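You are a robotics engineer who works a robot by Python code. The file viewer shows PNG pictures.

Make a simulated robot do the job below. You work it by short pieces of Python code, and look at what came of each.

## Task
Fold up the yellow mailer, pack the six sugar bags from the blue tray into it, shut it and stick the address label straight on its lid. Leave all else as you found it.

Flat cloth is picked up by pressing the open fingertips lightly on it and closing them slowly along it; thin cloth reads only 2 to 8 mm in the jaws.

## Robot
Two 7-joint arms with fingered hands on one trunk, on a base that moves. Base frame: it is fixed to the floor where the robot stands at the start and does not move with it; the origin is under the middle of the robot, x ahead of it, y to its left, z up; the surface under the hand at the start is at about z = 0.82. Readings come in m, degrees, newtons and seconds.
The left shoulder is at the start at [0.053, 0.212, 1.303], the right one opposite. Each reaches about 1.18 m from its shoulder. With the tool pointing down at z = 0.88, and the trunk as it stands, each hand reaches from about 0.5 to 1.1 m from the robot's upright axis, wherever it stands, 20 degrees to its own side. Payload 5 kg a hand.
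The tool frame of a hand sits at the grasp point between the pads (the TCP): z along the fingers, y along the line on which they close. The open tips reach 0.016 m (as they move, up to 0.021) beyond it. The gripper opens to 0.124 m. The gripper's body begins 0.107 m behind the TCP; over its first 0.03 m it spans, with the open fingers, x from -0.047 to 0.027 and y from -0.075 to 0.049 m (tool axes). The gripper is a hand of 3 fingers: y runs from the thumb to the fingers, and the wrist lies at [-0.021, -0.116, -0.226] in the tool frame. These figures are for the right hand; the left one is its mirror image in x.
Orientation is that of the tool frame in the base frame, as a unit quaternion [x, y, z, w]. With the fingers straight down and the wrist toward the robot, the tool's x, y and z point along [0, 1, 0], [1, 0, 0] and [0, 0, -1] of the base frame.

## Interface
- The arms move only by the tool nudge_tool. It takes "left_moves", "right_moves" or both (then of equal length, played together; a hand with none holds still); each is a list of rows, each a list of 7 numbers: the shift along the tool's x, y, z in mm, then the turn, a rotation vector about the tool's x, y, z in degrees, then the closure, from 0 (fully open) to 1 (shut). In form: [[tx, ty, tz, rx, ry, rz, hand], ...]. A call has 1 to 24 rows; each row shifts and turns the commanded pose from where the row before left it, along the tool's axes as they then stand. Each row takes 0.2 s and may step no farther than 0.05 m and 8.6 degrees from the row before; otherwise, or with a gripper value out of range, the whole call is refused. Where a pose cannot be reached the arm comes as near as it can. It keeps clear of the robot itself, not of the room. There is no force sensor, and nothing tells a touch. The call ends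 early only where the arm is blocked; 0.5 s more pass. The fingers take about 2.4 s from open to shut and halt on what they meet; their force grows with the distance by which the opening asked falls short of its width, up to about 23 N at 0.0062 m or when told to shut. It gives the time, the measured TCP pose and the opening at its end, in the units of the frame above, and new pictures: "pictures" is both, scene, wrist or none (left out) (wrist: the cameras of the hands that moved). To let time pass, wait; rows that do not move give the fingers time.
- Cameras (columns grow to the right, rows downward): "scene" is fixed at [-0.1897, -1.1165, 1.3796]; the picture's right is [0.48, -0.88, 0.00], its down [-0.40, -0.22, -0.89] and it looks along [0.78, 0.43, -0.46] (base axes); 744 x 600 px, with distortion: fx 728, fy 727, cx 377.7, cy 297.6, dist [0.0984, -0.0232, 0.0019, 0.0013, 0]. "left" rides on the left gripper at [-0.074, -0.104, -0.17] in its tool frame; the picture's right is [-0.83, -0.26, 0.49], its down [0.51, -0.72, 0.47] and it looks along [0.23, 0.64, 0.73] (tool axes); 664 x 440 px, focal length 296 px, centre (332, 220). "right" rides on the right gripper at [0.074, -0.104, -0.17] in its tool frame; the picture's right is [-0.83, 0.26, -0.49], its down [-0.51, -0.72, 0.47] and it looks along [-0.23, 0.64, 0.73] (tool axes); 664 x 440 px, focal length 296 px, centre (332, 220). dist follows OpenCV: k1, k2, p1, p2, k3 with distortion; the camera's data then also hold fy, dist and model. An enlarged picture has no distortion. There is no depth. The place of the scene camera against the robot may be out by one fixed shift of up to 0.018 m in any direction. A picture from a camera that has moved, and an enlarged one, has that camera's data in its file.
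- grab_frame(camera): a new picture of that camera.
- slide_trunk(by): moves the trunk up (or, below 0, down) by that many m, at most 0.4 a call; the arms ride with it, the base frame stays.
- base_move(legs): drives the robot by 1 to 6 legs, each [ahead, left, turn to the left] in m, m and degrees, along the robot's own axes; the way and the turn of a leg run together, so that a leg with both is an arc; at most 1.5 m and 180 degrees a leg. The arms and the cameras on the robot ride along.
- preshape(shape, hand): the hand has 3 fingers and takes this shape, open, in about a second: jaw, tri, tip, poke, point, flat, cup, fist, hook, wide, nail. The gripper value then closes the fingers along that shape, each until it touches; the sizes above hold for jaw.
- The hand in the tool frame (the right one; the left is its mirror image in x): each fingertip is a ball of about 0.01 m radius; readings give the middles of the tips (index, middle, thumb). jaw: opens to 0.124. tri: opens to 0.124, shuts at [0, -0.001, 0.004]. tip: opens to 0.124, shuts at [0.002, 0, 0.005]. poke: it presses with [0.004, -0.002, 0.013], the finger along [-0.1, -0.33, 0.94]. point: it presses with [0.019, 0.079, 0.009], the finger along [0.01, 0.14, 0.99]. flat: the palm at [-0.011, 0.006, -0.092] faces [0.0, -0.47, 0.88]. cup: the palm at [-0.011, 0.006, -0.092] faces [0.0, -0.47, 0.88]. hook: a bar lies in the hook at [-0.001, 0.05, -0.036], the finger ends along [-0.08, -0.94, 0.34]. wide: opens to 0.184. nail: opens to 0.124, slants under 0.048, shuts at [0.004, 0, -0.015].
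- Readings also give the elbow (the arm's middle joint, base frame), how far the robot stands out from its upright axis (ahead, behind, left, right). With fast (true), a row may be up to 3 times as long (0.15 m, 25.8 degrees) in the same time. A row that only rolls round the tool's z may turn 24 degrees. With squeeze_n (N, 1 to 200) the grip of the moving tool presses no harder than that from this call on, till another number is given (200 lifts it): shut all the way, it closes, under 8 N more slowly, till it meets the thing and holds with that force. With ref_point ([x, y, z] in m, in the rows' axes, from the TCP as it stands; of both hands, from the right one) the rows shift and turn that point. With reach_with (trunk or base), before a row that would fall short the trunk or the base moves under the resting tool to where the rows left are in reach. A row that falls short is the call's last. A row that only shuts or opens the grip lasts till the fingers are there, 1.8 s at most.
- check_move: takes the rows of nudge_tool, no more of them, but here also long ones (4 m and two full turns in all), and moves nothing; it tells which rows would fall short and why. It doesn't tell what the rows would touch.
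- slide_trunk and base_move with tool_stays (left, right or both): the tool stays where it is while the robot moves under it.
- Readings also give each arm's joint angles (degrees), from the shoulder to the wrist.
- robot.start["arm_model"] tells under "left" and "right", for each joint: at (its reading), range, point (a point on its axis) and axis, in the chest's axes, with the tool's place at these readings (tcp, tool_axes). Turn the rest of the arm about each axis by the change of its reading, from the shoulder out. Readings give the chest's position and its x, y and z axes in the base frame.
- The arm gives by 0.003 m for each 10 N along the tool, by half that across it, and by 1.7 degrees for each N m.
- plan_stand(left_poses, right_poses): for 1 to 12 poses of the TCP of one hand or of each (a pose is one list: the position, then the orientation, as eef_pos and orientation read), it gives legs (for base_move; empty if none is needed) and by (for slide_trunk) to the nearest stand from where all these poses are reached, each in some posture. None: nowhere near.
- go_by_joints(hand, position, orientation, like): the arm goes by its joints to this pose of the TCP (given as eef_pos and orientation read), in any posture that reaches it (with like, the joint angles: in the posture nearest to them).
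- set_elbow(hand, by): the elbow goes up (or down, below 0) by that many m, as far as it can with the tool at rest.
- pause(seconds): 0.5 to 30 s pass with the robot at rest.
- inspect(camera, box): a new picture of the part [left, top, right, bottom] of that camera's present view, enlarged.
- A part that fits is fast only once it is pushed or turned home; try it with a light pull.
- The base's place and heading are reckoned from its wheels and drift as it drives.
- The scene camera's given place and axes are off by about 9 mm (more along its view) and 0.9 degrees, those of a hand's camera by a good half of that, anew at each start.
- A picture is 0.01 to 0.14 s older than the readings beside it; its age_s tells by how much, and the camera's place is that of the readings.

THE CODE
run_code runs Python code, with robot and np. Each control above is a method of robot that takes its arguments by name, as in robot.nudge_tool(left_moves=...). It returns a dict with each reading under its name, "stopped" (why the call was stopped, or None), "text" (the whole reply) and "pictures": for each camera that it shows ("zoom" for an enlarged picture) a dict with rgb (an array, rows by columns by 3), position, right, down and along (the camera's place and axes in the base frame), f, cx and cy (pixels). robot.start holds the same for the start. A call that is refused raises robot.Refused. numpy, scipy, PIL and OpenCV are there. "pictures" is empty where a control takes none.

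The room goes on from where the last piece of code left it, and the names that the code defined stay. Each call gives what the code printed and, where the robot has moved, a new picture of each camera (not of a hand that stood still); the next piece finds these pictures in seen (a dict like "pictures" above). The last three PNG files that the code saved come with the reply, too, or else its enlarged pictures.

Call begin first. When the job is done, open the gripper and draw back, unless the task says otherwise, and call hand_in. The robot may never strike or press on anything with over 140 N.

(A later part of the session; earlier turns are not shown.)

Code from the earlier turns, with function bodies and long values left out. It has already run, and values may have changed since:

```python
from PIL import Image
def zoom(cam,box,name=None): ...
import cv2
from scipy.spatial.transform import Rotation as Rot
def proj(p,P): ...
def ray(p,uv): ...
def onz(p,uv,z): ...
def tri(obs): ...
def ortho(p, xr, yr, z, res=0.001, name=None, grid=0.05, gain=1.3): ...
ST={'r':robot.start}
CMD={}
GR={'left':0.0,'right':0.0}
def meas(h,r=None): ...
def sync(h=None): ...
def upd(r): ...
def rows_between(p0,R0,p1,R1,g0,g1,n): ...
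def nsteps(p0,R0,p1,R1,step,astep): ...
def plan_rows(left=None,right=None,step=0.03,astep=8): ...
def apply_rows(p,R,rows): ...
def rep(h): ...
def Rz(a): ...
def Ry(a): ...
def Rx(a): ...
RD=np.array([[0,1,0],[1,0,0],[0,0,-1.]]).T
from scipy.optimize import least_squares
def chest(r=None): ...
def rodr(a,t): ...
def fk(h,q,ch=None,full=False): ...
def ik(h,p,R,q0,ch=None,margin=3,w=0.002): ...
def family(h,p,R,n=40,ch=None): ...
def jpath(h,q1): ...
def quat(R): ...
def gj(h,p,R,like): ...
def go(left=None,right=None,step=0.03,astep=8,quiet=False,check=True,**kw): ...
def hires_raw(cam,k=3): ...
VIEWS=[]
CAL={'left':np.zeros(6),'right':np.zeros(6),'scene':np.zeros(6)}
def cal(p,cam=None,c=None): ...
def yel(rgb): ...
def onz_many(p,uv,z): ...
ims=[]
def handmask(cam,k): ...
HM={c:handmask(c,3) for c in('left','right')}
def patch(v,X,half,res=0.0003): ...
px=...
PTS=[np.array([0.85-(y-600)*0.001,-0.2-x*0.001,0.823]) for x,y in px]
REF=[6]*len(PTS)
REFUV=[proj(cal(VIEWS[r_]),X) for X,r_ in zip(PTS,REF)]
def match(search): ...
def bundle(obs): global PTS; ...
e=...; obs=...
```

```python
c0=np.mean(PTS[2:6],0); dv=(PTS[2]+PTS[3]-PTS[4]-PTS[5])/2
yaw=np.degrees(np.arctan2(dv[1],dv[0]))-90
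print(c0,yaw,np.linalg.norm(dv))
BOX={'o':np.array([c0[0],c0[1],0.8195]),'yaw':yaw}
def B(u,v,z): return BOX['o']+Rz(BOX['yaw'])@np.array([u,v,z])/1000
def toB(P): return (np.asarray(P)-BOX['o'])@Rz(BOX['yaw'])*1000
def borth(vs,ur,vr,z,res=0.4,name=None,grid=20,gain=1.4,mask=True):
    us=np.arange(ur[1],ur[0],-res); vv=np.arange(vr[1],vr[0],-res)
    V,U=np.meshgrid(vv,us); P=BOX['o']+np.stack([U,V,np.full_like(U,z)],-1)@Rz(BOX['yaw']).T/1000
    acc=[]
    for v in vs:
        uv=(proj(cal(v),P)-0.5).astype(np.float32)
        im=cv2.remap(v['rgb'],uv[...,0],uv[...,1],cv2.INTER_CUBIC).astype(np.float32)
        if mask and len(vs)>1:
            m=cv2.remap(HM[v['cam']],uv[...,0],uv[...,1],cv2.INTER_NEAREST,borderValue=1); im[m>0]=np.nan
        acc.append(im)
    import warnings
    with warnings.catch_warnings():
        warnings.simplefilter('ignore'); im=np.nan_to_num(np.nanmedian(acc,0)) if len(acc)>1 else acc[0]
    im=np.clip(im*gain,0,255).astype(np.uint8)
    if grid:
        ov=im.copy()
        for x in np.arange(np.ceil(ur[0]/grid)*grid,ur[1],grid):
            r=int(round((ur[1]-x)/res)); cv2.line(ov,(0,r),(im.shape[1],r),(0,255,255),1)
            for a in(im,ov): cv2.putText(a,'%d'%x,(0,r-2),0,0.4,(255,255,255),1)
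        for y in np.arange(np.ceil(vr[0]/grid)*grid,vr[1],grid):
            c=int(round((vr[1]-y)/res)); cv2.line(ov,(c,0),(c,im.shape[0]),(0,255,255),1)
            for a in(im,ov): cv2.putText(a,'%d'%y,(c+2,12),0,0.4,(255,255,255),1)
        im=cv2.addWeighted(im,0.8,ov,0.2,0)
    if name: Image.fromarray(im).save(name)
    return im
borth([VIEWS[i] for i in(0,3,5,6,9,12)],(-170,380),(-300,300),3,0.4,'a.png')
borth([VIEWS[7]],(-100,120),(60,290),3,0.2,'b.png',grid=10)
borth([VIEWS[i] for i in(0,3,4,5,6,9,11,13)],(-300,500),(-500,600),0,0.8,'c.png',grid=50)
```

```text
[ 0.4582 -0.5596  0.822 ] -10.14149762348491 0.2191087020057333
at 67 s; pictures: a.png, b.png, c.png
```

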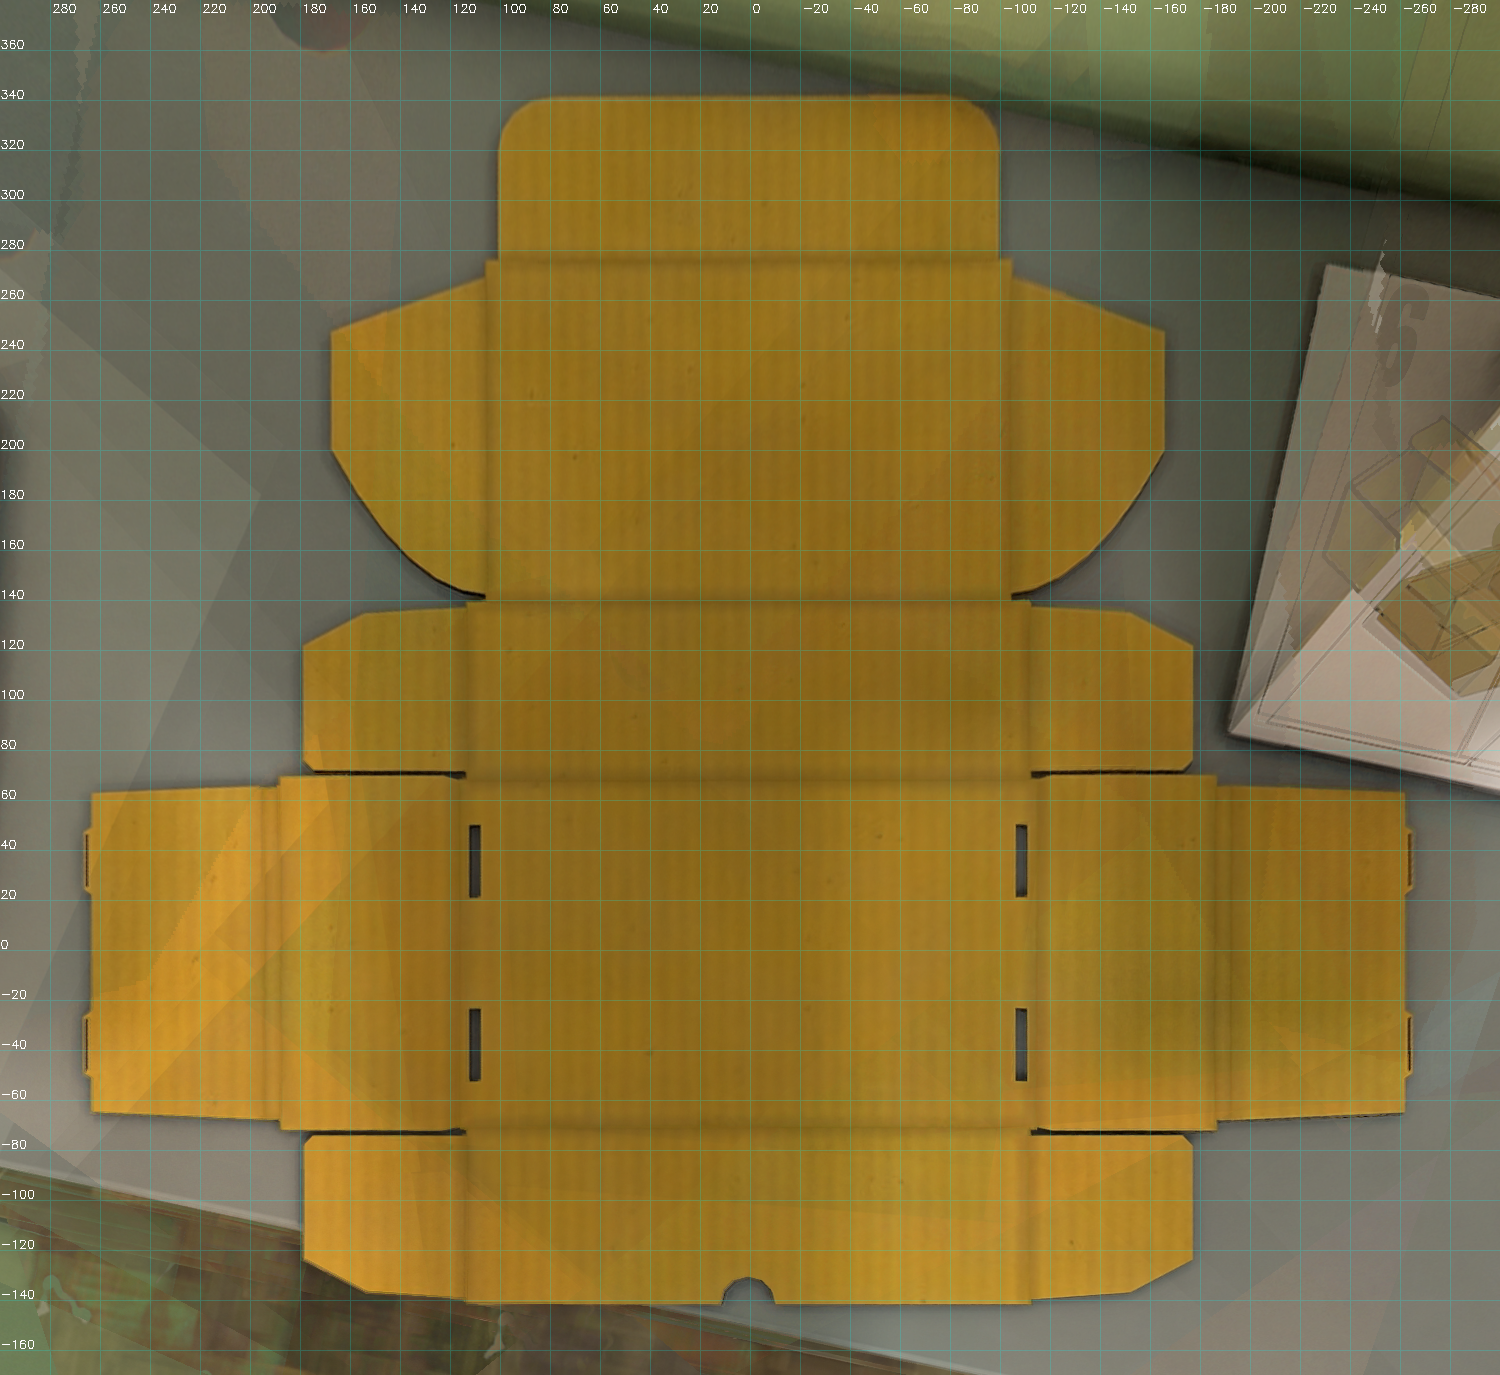

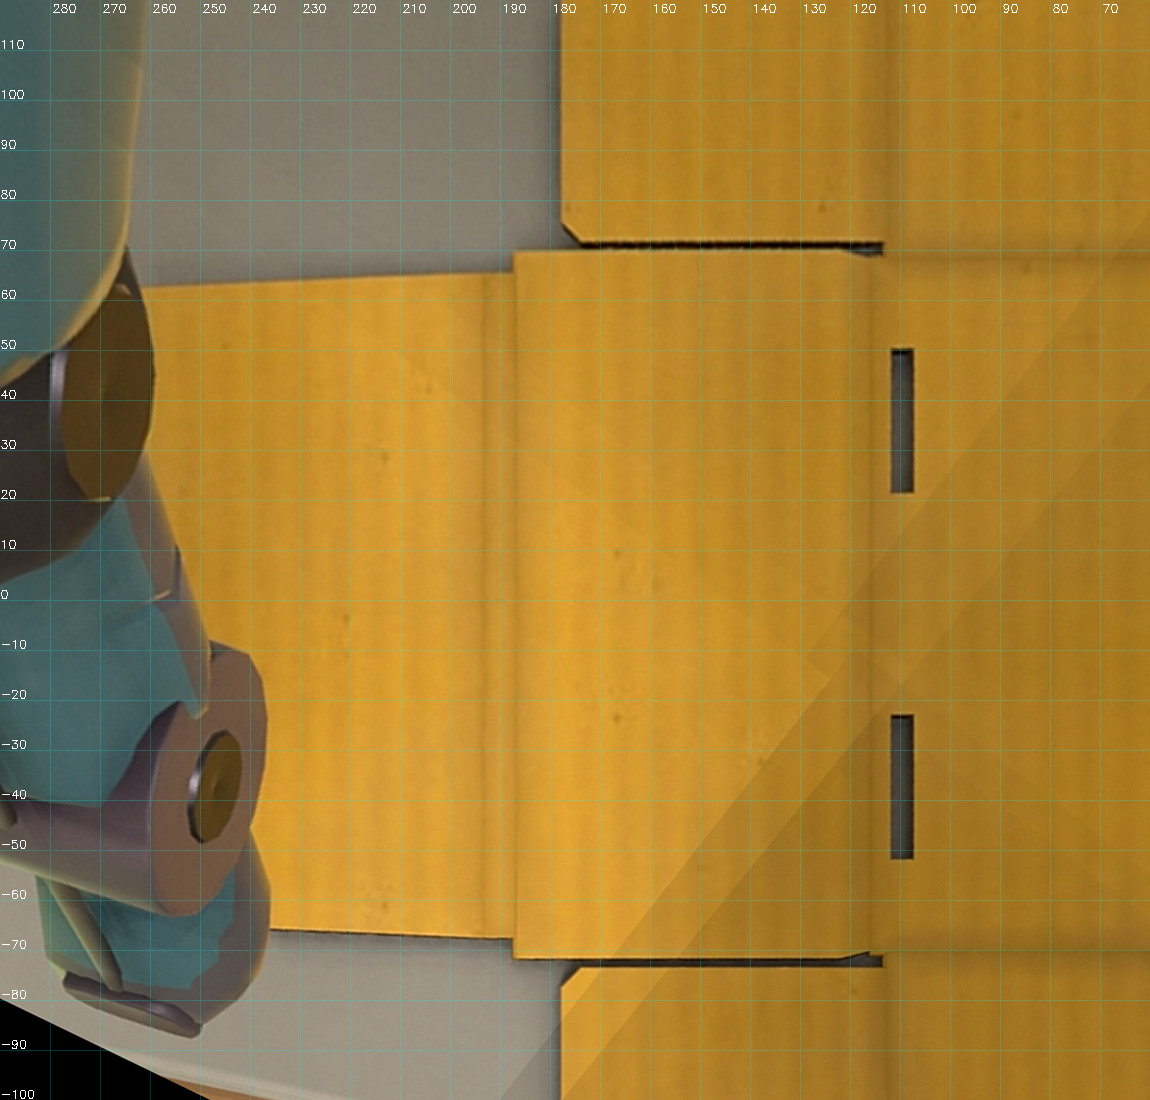

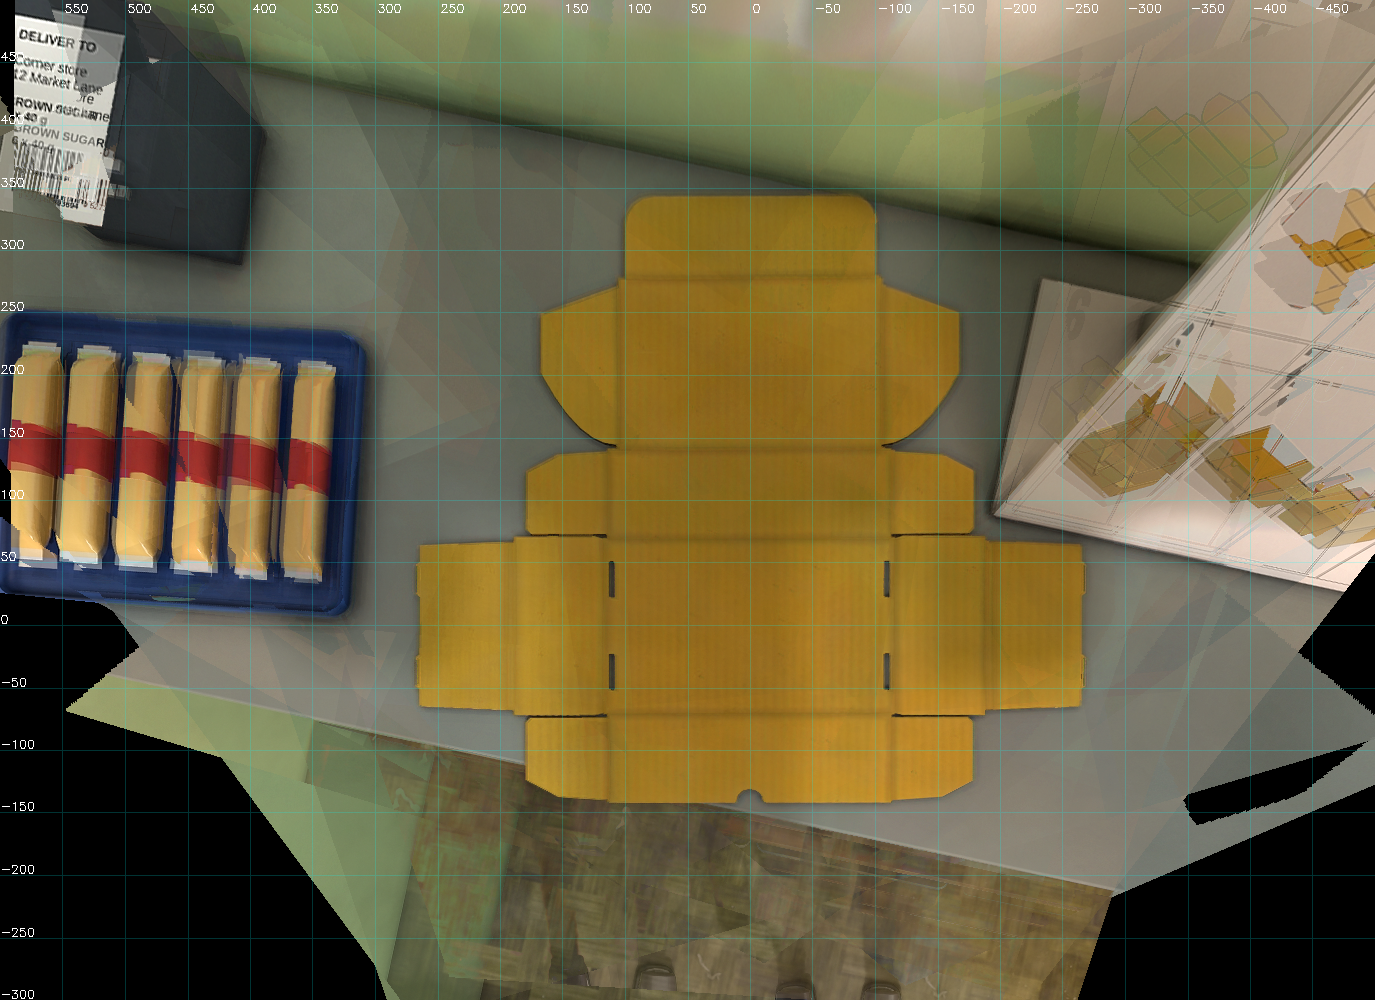

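```python
BOX['o']=B(-1,0.8,0); BOX['yaw']=-10.1
go(left=[([0.52,-0.42,0.98],Rz(-10)@RD)],right=[([0.42,-0.66,1.02],Rz(55)@Ry(-25)@RD)])
def look(cam,P,half,name=None):
    # zoom on world point P with half-size 'half' metres
    p=cal(robot.grab_frame(camera=cam)['pictures'][cam],cam)
    uv=proj(p,P); s=p['f']*half/np.dot(P-p['position'],p['along'])
    W,H=(744,600) if cam=='scene' else (664,440)
    sx=min(s*W/H,W/2); s=min(s,H/2)
    cx=np.clip(uv[0],sx,W-sx); cy=np.clip(uv[1],s,H-s)
    z=robot.inspect(camera=cam,box=[int(cx-sx),int(cy-s),int(cx+sx),int(cy+s)])['pictures']['zoom']; z['cam']=cam
    if name: Image.fromarray(z['rgb']).save(name)
    return z
z=look('right',CMD['left'][0]+[0,0,0.06],0.12,'a.png')
```

```text
left pos [ 0.521  -0.4191  0.9815] err mm [1.  0.9 1.5] rot err [ 0.1 -0.2 -0.1] w 0.1235 q [79.8, 44.5, -63.5, 113.0, 38.9, -83.1, 60.2]
right pos [ 0.4206 -0.6593  1.0207] err mm [0.6 0.7 0.7] rot err [-0.  -0.3 -0. ] w 0.1238 q [77.3, 60.3, -64.4, 112.0, 101.5, -34.1, -32.1]
at 69 s; pictures: scene, right, left, a.png
```

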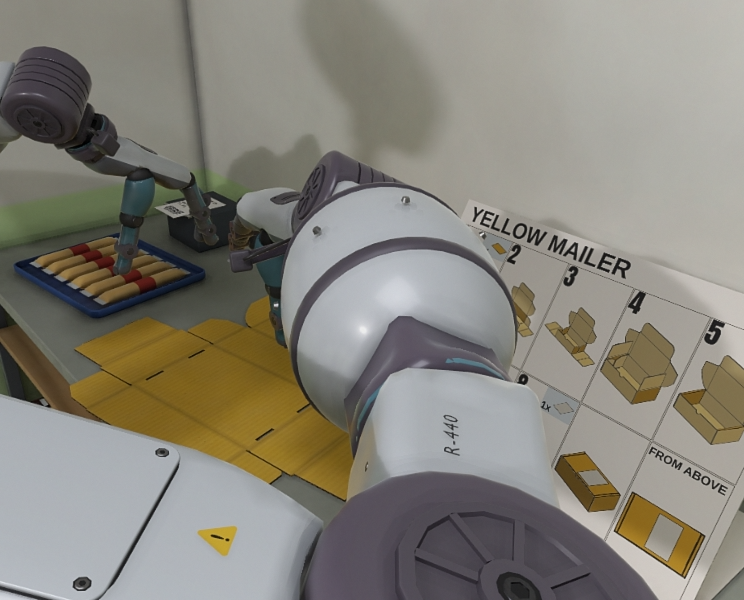

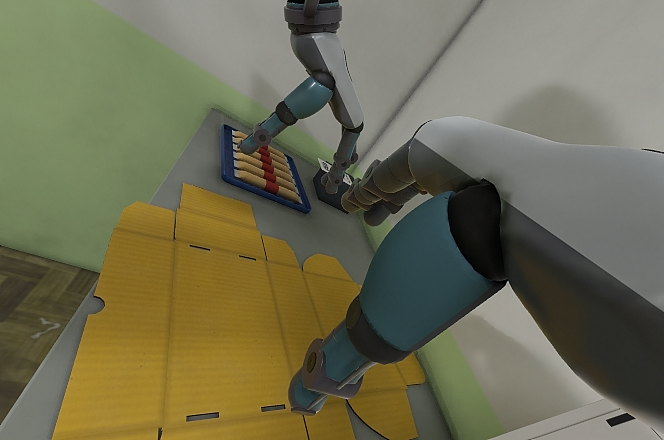

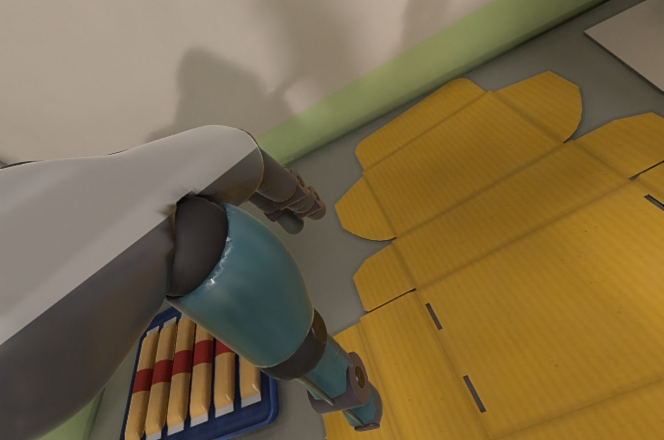

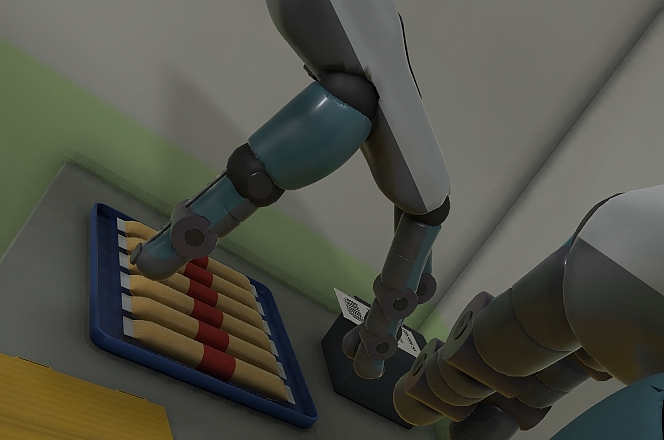

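```python
pc=cal(seen['right'],'right')['position']
pL=np.array([0.47,-0.43,0.93]); d=pL+[0,0,0.04]-pc; d/=np.linalg.norm(d); print(pc,d)
x=d; z_=np.array([0,0,-1.]); z_=z_-x*(z_@x); z_/=np.linalg.norm(z_); RL=np.stack([x,np.cross(z_,x),z_],1)
go(left=[(pL,RL)])
def sideview(h,cam,res=0.4,yr=(-130,130),zr=(-170,40)):
    p,R=meas(h); z=cal(look(cam,p+R@np.array([0,0,-0.06]),0.12))
    Y,Z=np.meshgrid(np.arange(yr[0],yr[1],res),np.arange(zr[0],zr[1],res))
    P=p+np.stack([0*Y,Y,Z],-1)@R.T/1000
    uv=(proj(z,P)-0.5).astype(np.float32); im=np.clip(cv2.remap(z['rgb'],uv[...,0],uv[...,1],cv2.INTER_CUBIC)*1.7,0,255).astype(np.uint8)
    ov=im.copy()
    for y in range(-120,130,20):
        c=int((y-yr[0])/res); cv2.line(ov,(c,0),(c,im.shape[0]),(0,255,255)); [cv2.putText(a,str(y),(c,10),0,0.35,(255,255,255)) for a in(im,ov)]
    for y in range(-160,40,20):
        c=int((y-zr[0])/res); cv2.line(ov,(0,c),(im.shape[1],c),(0,255,255)); [cv2.putText(a,str(y),(0,c),0,0.35,(255,255,255)) for a in(im,ov)]
    im=cv2.addWeighted(im,0.8,ov,0.2,0)
    for t in ST['r'][h+'_fingertips']: cv2.circle(im,(int((t[1]*1000-yr[0])/res),int((t[2]*1000-zr[0])/res)),int(10/res),(255,0,0),1)
    return im
def grip(h,g,**kw):
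    r=upd(robot.nudge_tool(**{h+'_moves':[[0,0,0,0,0,0,g]]},**kw)); GR[h]=g; return r
def shape(h,s):
    r=upd(robot.preshape(shape=s,hand=h)); GR[h]=0.0; return r
ims=[]
for s_,g in [('jaw',0),('jaw',0.6),('jaw',1),('point',0),('poke',0),('nail',0.7),('nail',1),('tip',1),('wide',0),('flat',0),('hook',0),('tri',1)]:
    shape('left',s_)
    if g: grip('left',g); upd(robot.pause(seconds=0.8))
    im=sideview('left','right'); cv2.putText(im,'%s %.1f'%(s_,g),(40,40),0,0.8,(255,255,0),2); ims.append(im)
    print(s_,g,ST['r']['left_width'],ST['r']['left_fingertips'],meas('left')[0])
for n,k in zip('abc',(0,4,8)):
    Image.fromarray(np.vstack([np.hstack(ims[k:k+2]),np.hstack(ims[k+2:k+4])])).save(n+'.png')
```

```text
[ 0.2619 -0.7497  1.1226] [ 0.5066  0.7781 -0.3714]
left pos [ 0.4699 -0.4296  0.931 ] err mm [-0.1  0.4  1. ] rot err [ 0.4 -0.3 -0.3] w 0.1235 q [70.7, 52.9, -60.0, 110.2, 66.1, -52.4, 34.5]
jaw 0 0.1235 [[-0.0091, 0.0704, 0.0043], [0.0156, 0.0718, 0.0051], [0.0, -0.071, 0.0024]] [ 0.4703 -0.4303  0.9296]
jaw 0.6 0.0491 [[-0.0076, 0.0348, 0.0049], [0.015, 0.0345, 0.0049], [-0.0002, -0.035, 0.0037]] [ 0.4703 -0.4303  0.9296]
jaw 1 0.0297 [[-0.0081, 0.0621, 0.0077], [0.0158, 0.0053, 0.0042], [-0.0006, -0.0048, 0.0026]] [ 0.4703 -0.4303  0.9296]
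point 0 0.0 [[-0.0188, 0.0791, -0.0008], [0.0149, -0.0085, -0.0676], [-0.0233, 0.0409, -0.0328]] [ 0.4702 -0.4303  0.9297]
poke 0 0.0 [[-0.0044, 0.0039, 0.0054], [0.0131, -0.0046, -0.0542], [-0.0172, 0.0, -0.043]] [ 0.4702 -0.4301  0.9297]
nail 0.7 0.0375 [[-0.0039, 0.0286, -0.0153], [0.0125, -0.0043, -0.0563], [-0.003, -0.029, -0.016]] [ 0.4703 -0.4303  0.9296]
nail 1 0.0 [[-0.0073, 0.0048, -0.0148], [0.0135, -0.0041, -0.0661], [-0.0034, -0.0094, -0.017]] [ 0.4703 -0.4303  0.9296]
tip 1 0.0 [[-0.0043, 0.0054, 0.0049], [0.0124, -0.0034, -0.0692], [0.0005, -0.0075, 0.0026]] [ 0.4703 -0.4303  0.9296]
wide 0 0.1747 [[-0.0086, 0.0977, -0.0166], [0.0162, 0.095, -0.0138], [0.0011, -0.0998, -0.0156]] [ 0.4704 -0.4304  0.9297]
flat 0 0.1192 [[-0.0161, 0.1187, -0.0297], [0.0149, 0.1311, -0.0242], [-0.0659, 0.0619, -0.0569]] [ 0.4704 -0.4304  0.9297]
hook 0 0.0401 [[-0.0118, 0.0434, -0.0192], [0.0151, 0.0514, -0.0094], [-0.062, 0.0605, -0.0517]] [ 0.4702 -0.4303  0.9297]
tri 1 0.0001 [[-0.0118, 0.005, 0.0033], [0.0116, 0.0033, 0.0032], [0.0004, -0.0045, 0.0024]] [ 0.4703 -0.4303  0.9296]
at 115 s; pictures: scene, left, a.png, b.png, c.png
```

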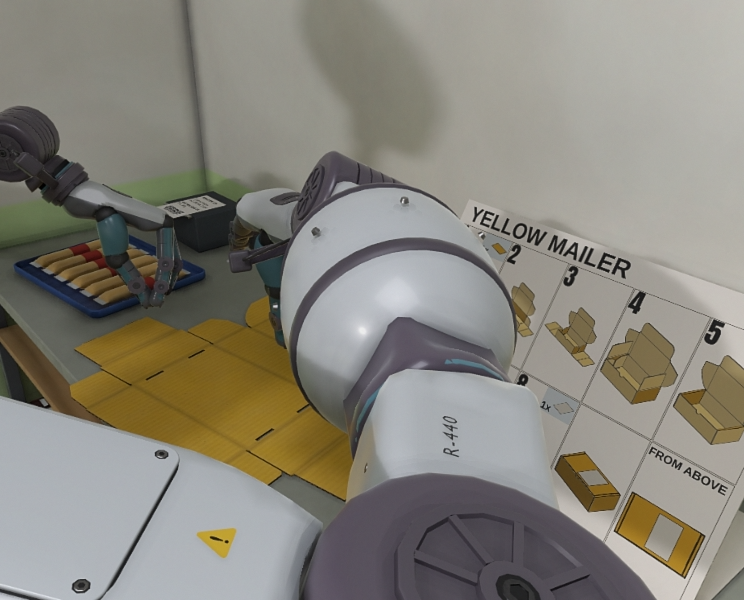

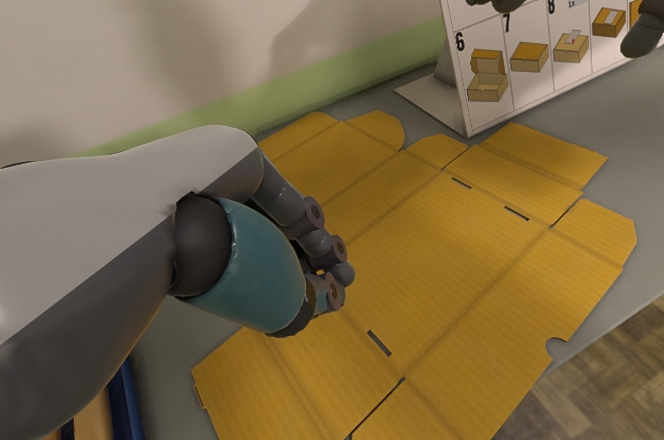

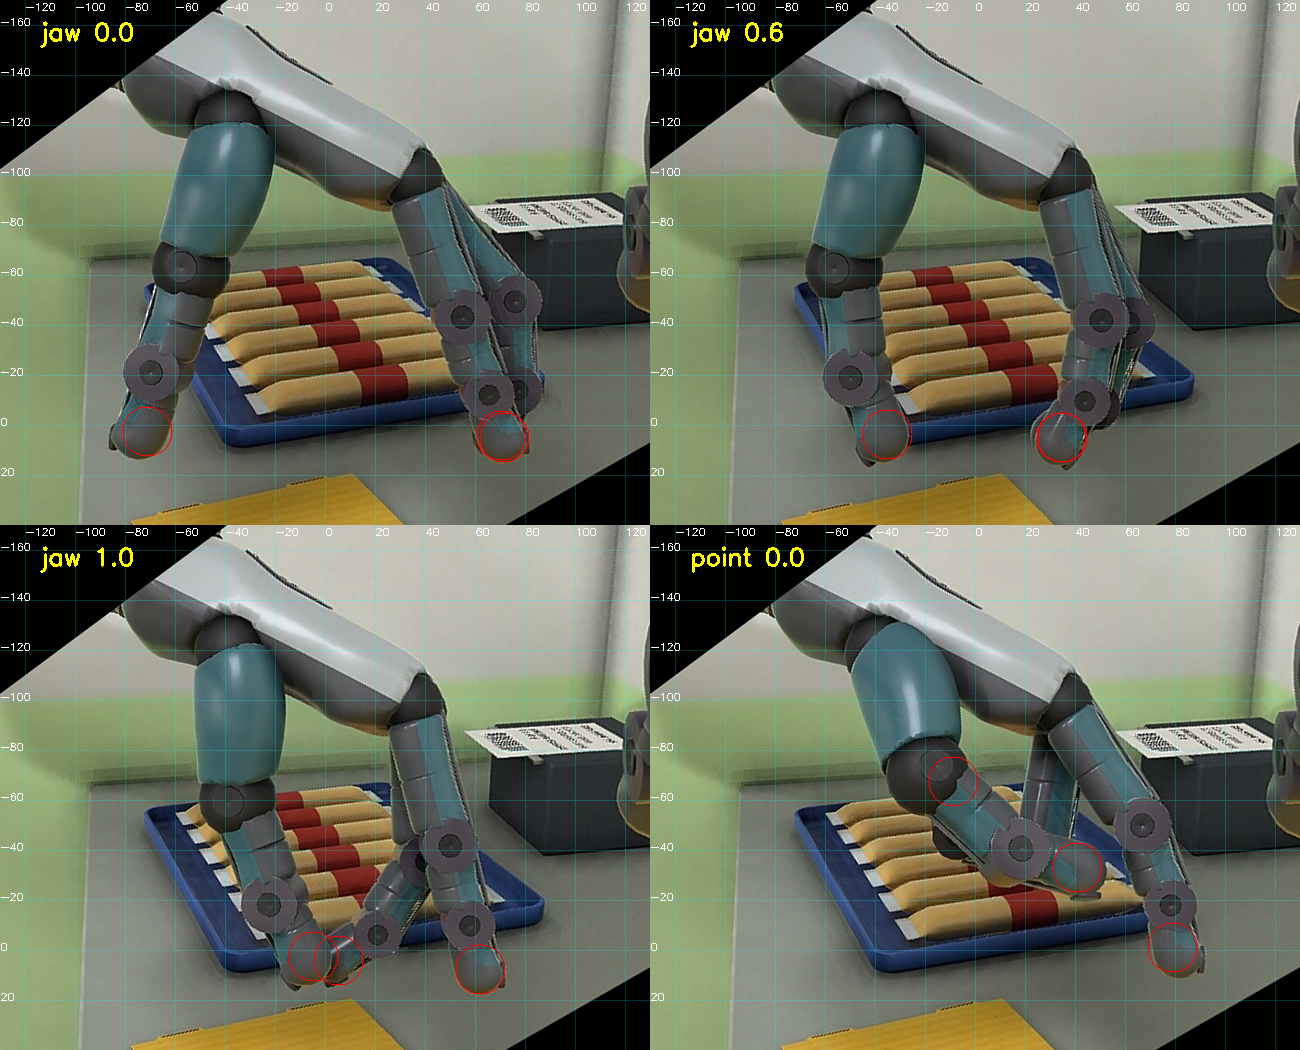

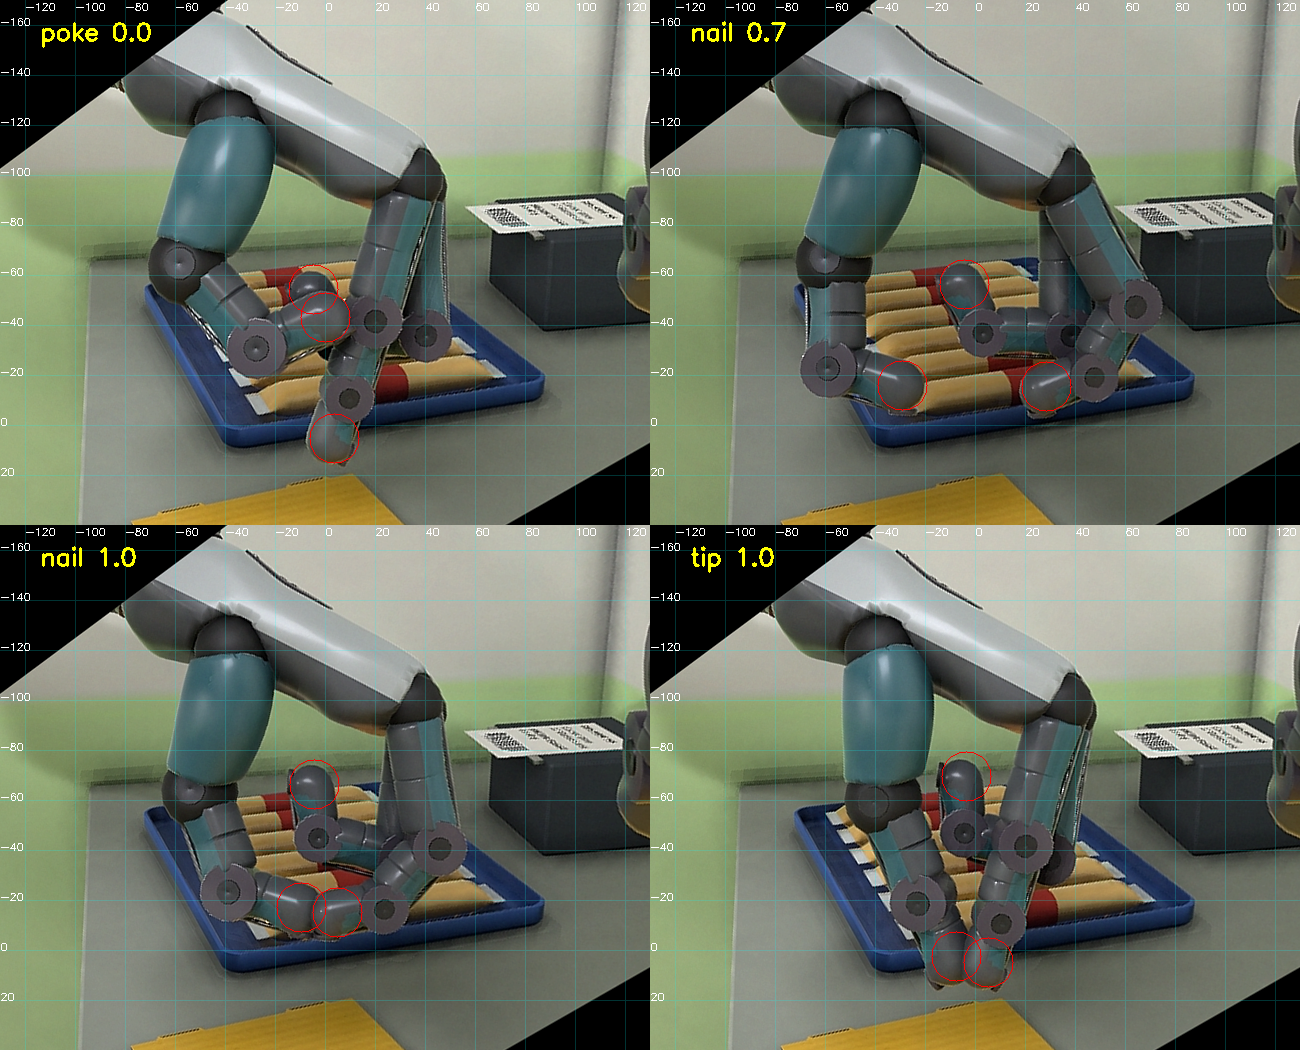

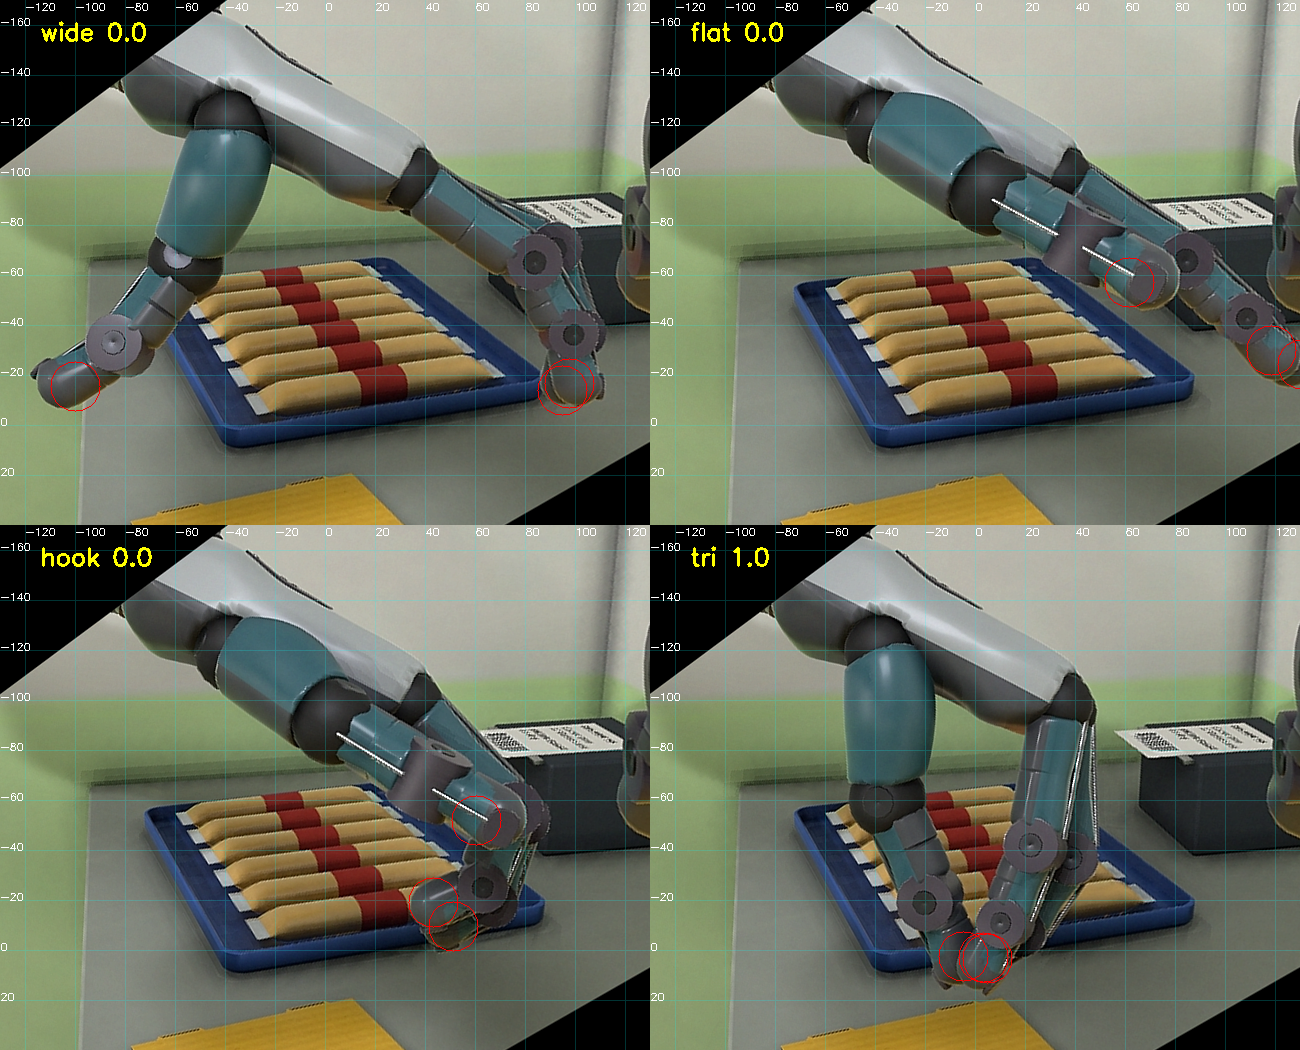

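```python
shape('left','jaw')
TAB={'o':B(-149,0,0),'yaw':BOX['yaw']-11.8}
def T(u,v,z): return TAB['o']+Rz(TAB['yaw'])@np.array([u,v,z])/1000
def toT(P): return (np.asarray(P)-TAB['o'])@Rz(TAB['yaw'])*1000
def torth(vs,ur,vr,z,res=1,name=None,grid=50,**k):
    global BOX
    b=BOX; BOX=TAB
    try: return borth(vs,ur,vr,z,res,name,grid,**k)
    finally: BOX=b
a=torth([VIEWS[0]],(-60,540),(-500,700),0,0.9); b=torth([VIEWS[9]],(-60,540),(-500,700),0,0.9)
Image.fromarray(np.vstack([a,b])).save('a.png')
Image.fromarray(np.vstack([torth([VIEWS[i]],(-25,25),(-400,400),0,0.6,grid=10) for i in (0,1,3,5,6,9,11)])).save('b.png')
Image.fromarray(np.hstack([cv2.resize(VIEWS[i]['rgb'],(996,660),interpolation=cv2.INTER_AREA) for i in (2,4)])).save('c.png')
print(toT(BOX['o']),TAB)
```

```text
[145.8512  30.4699   0.    ] {'o': array([ 0.3106, -0.5326,  0.8195]), 'yaw': -21.9}
at 118 s; pictures: scene, left, a.png, b.png, c.png
```

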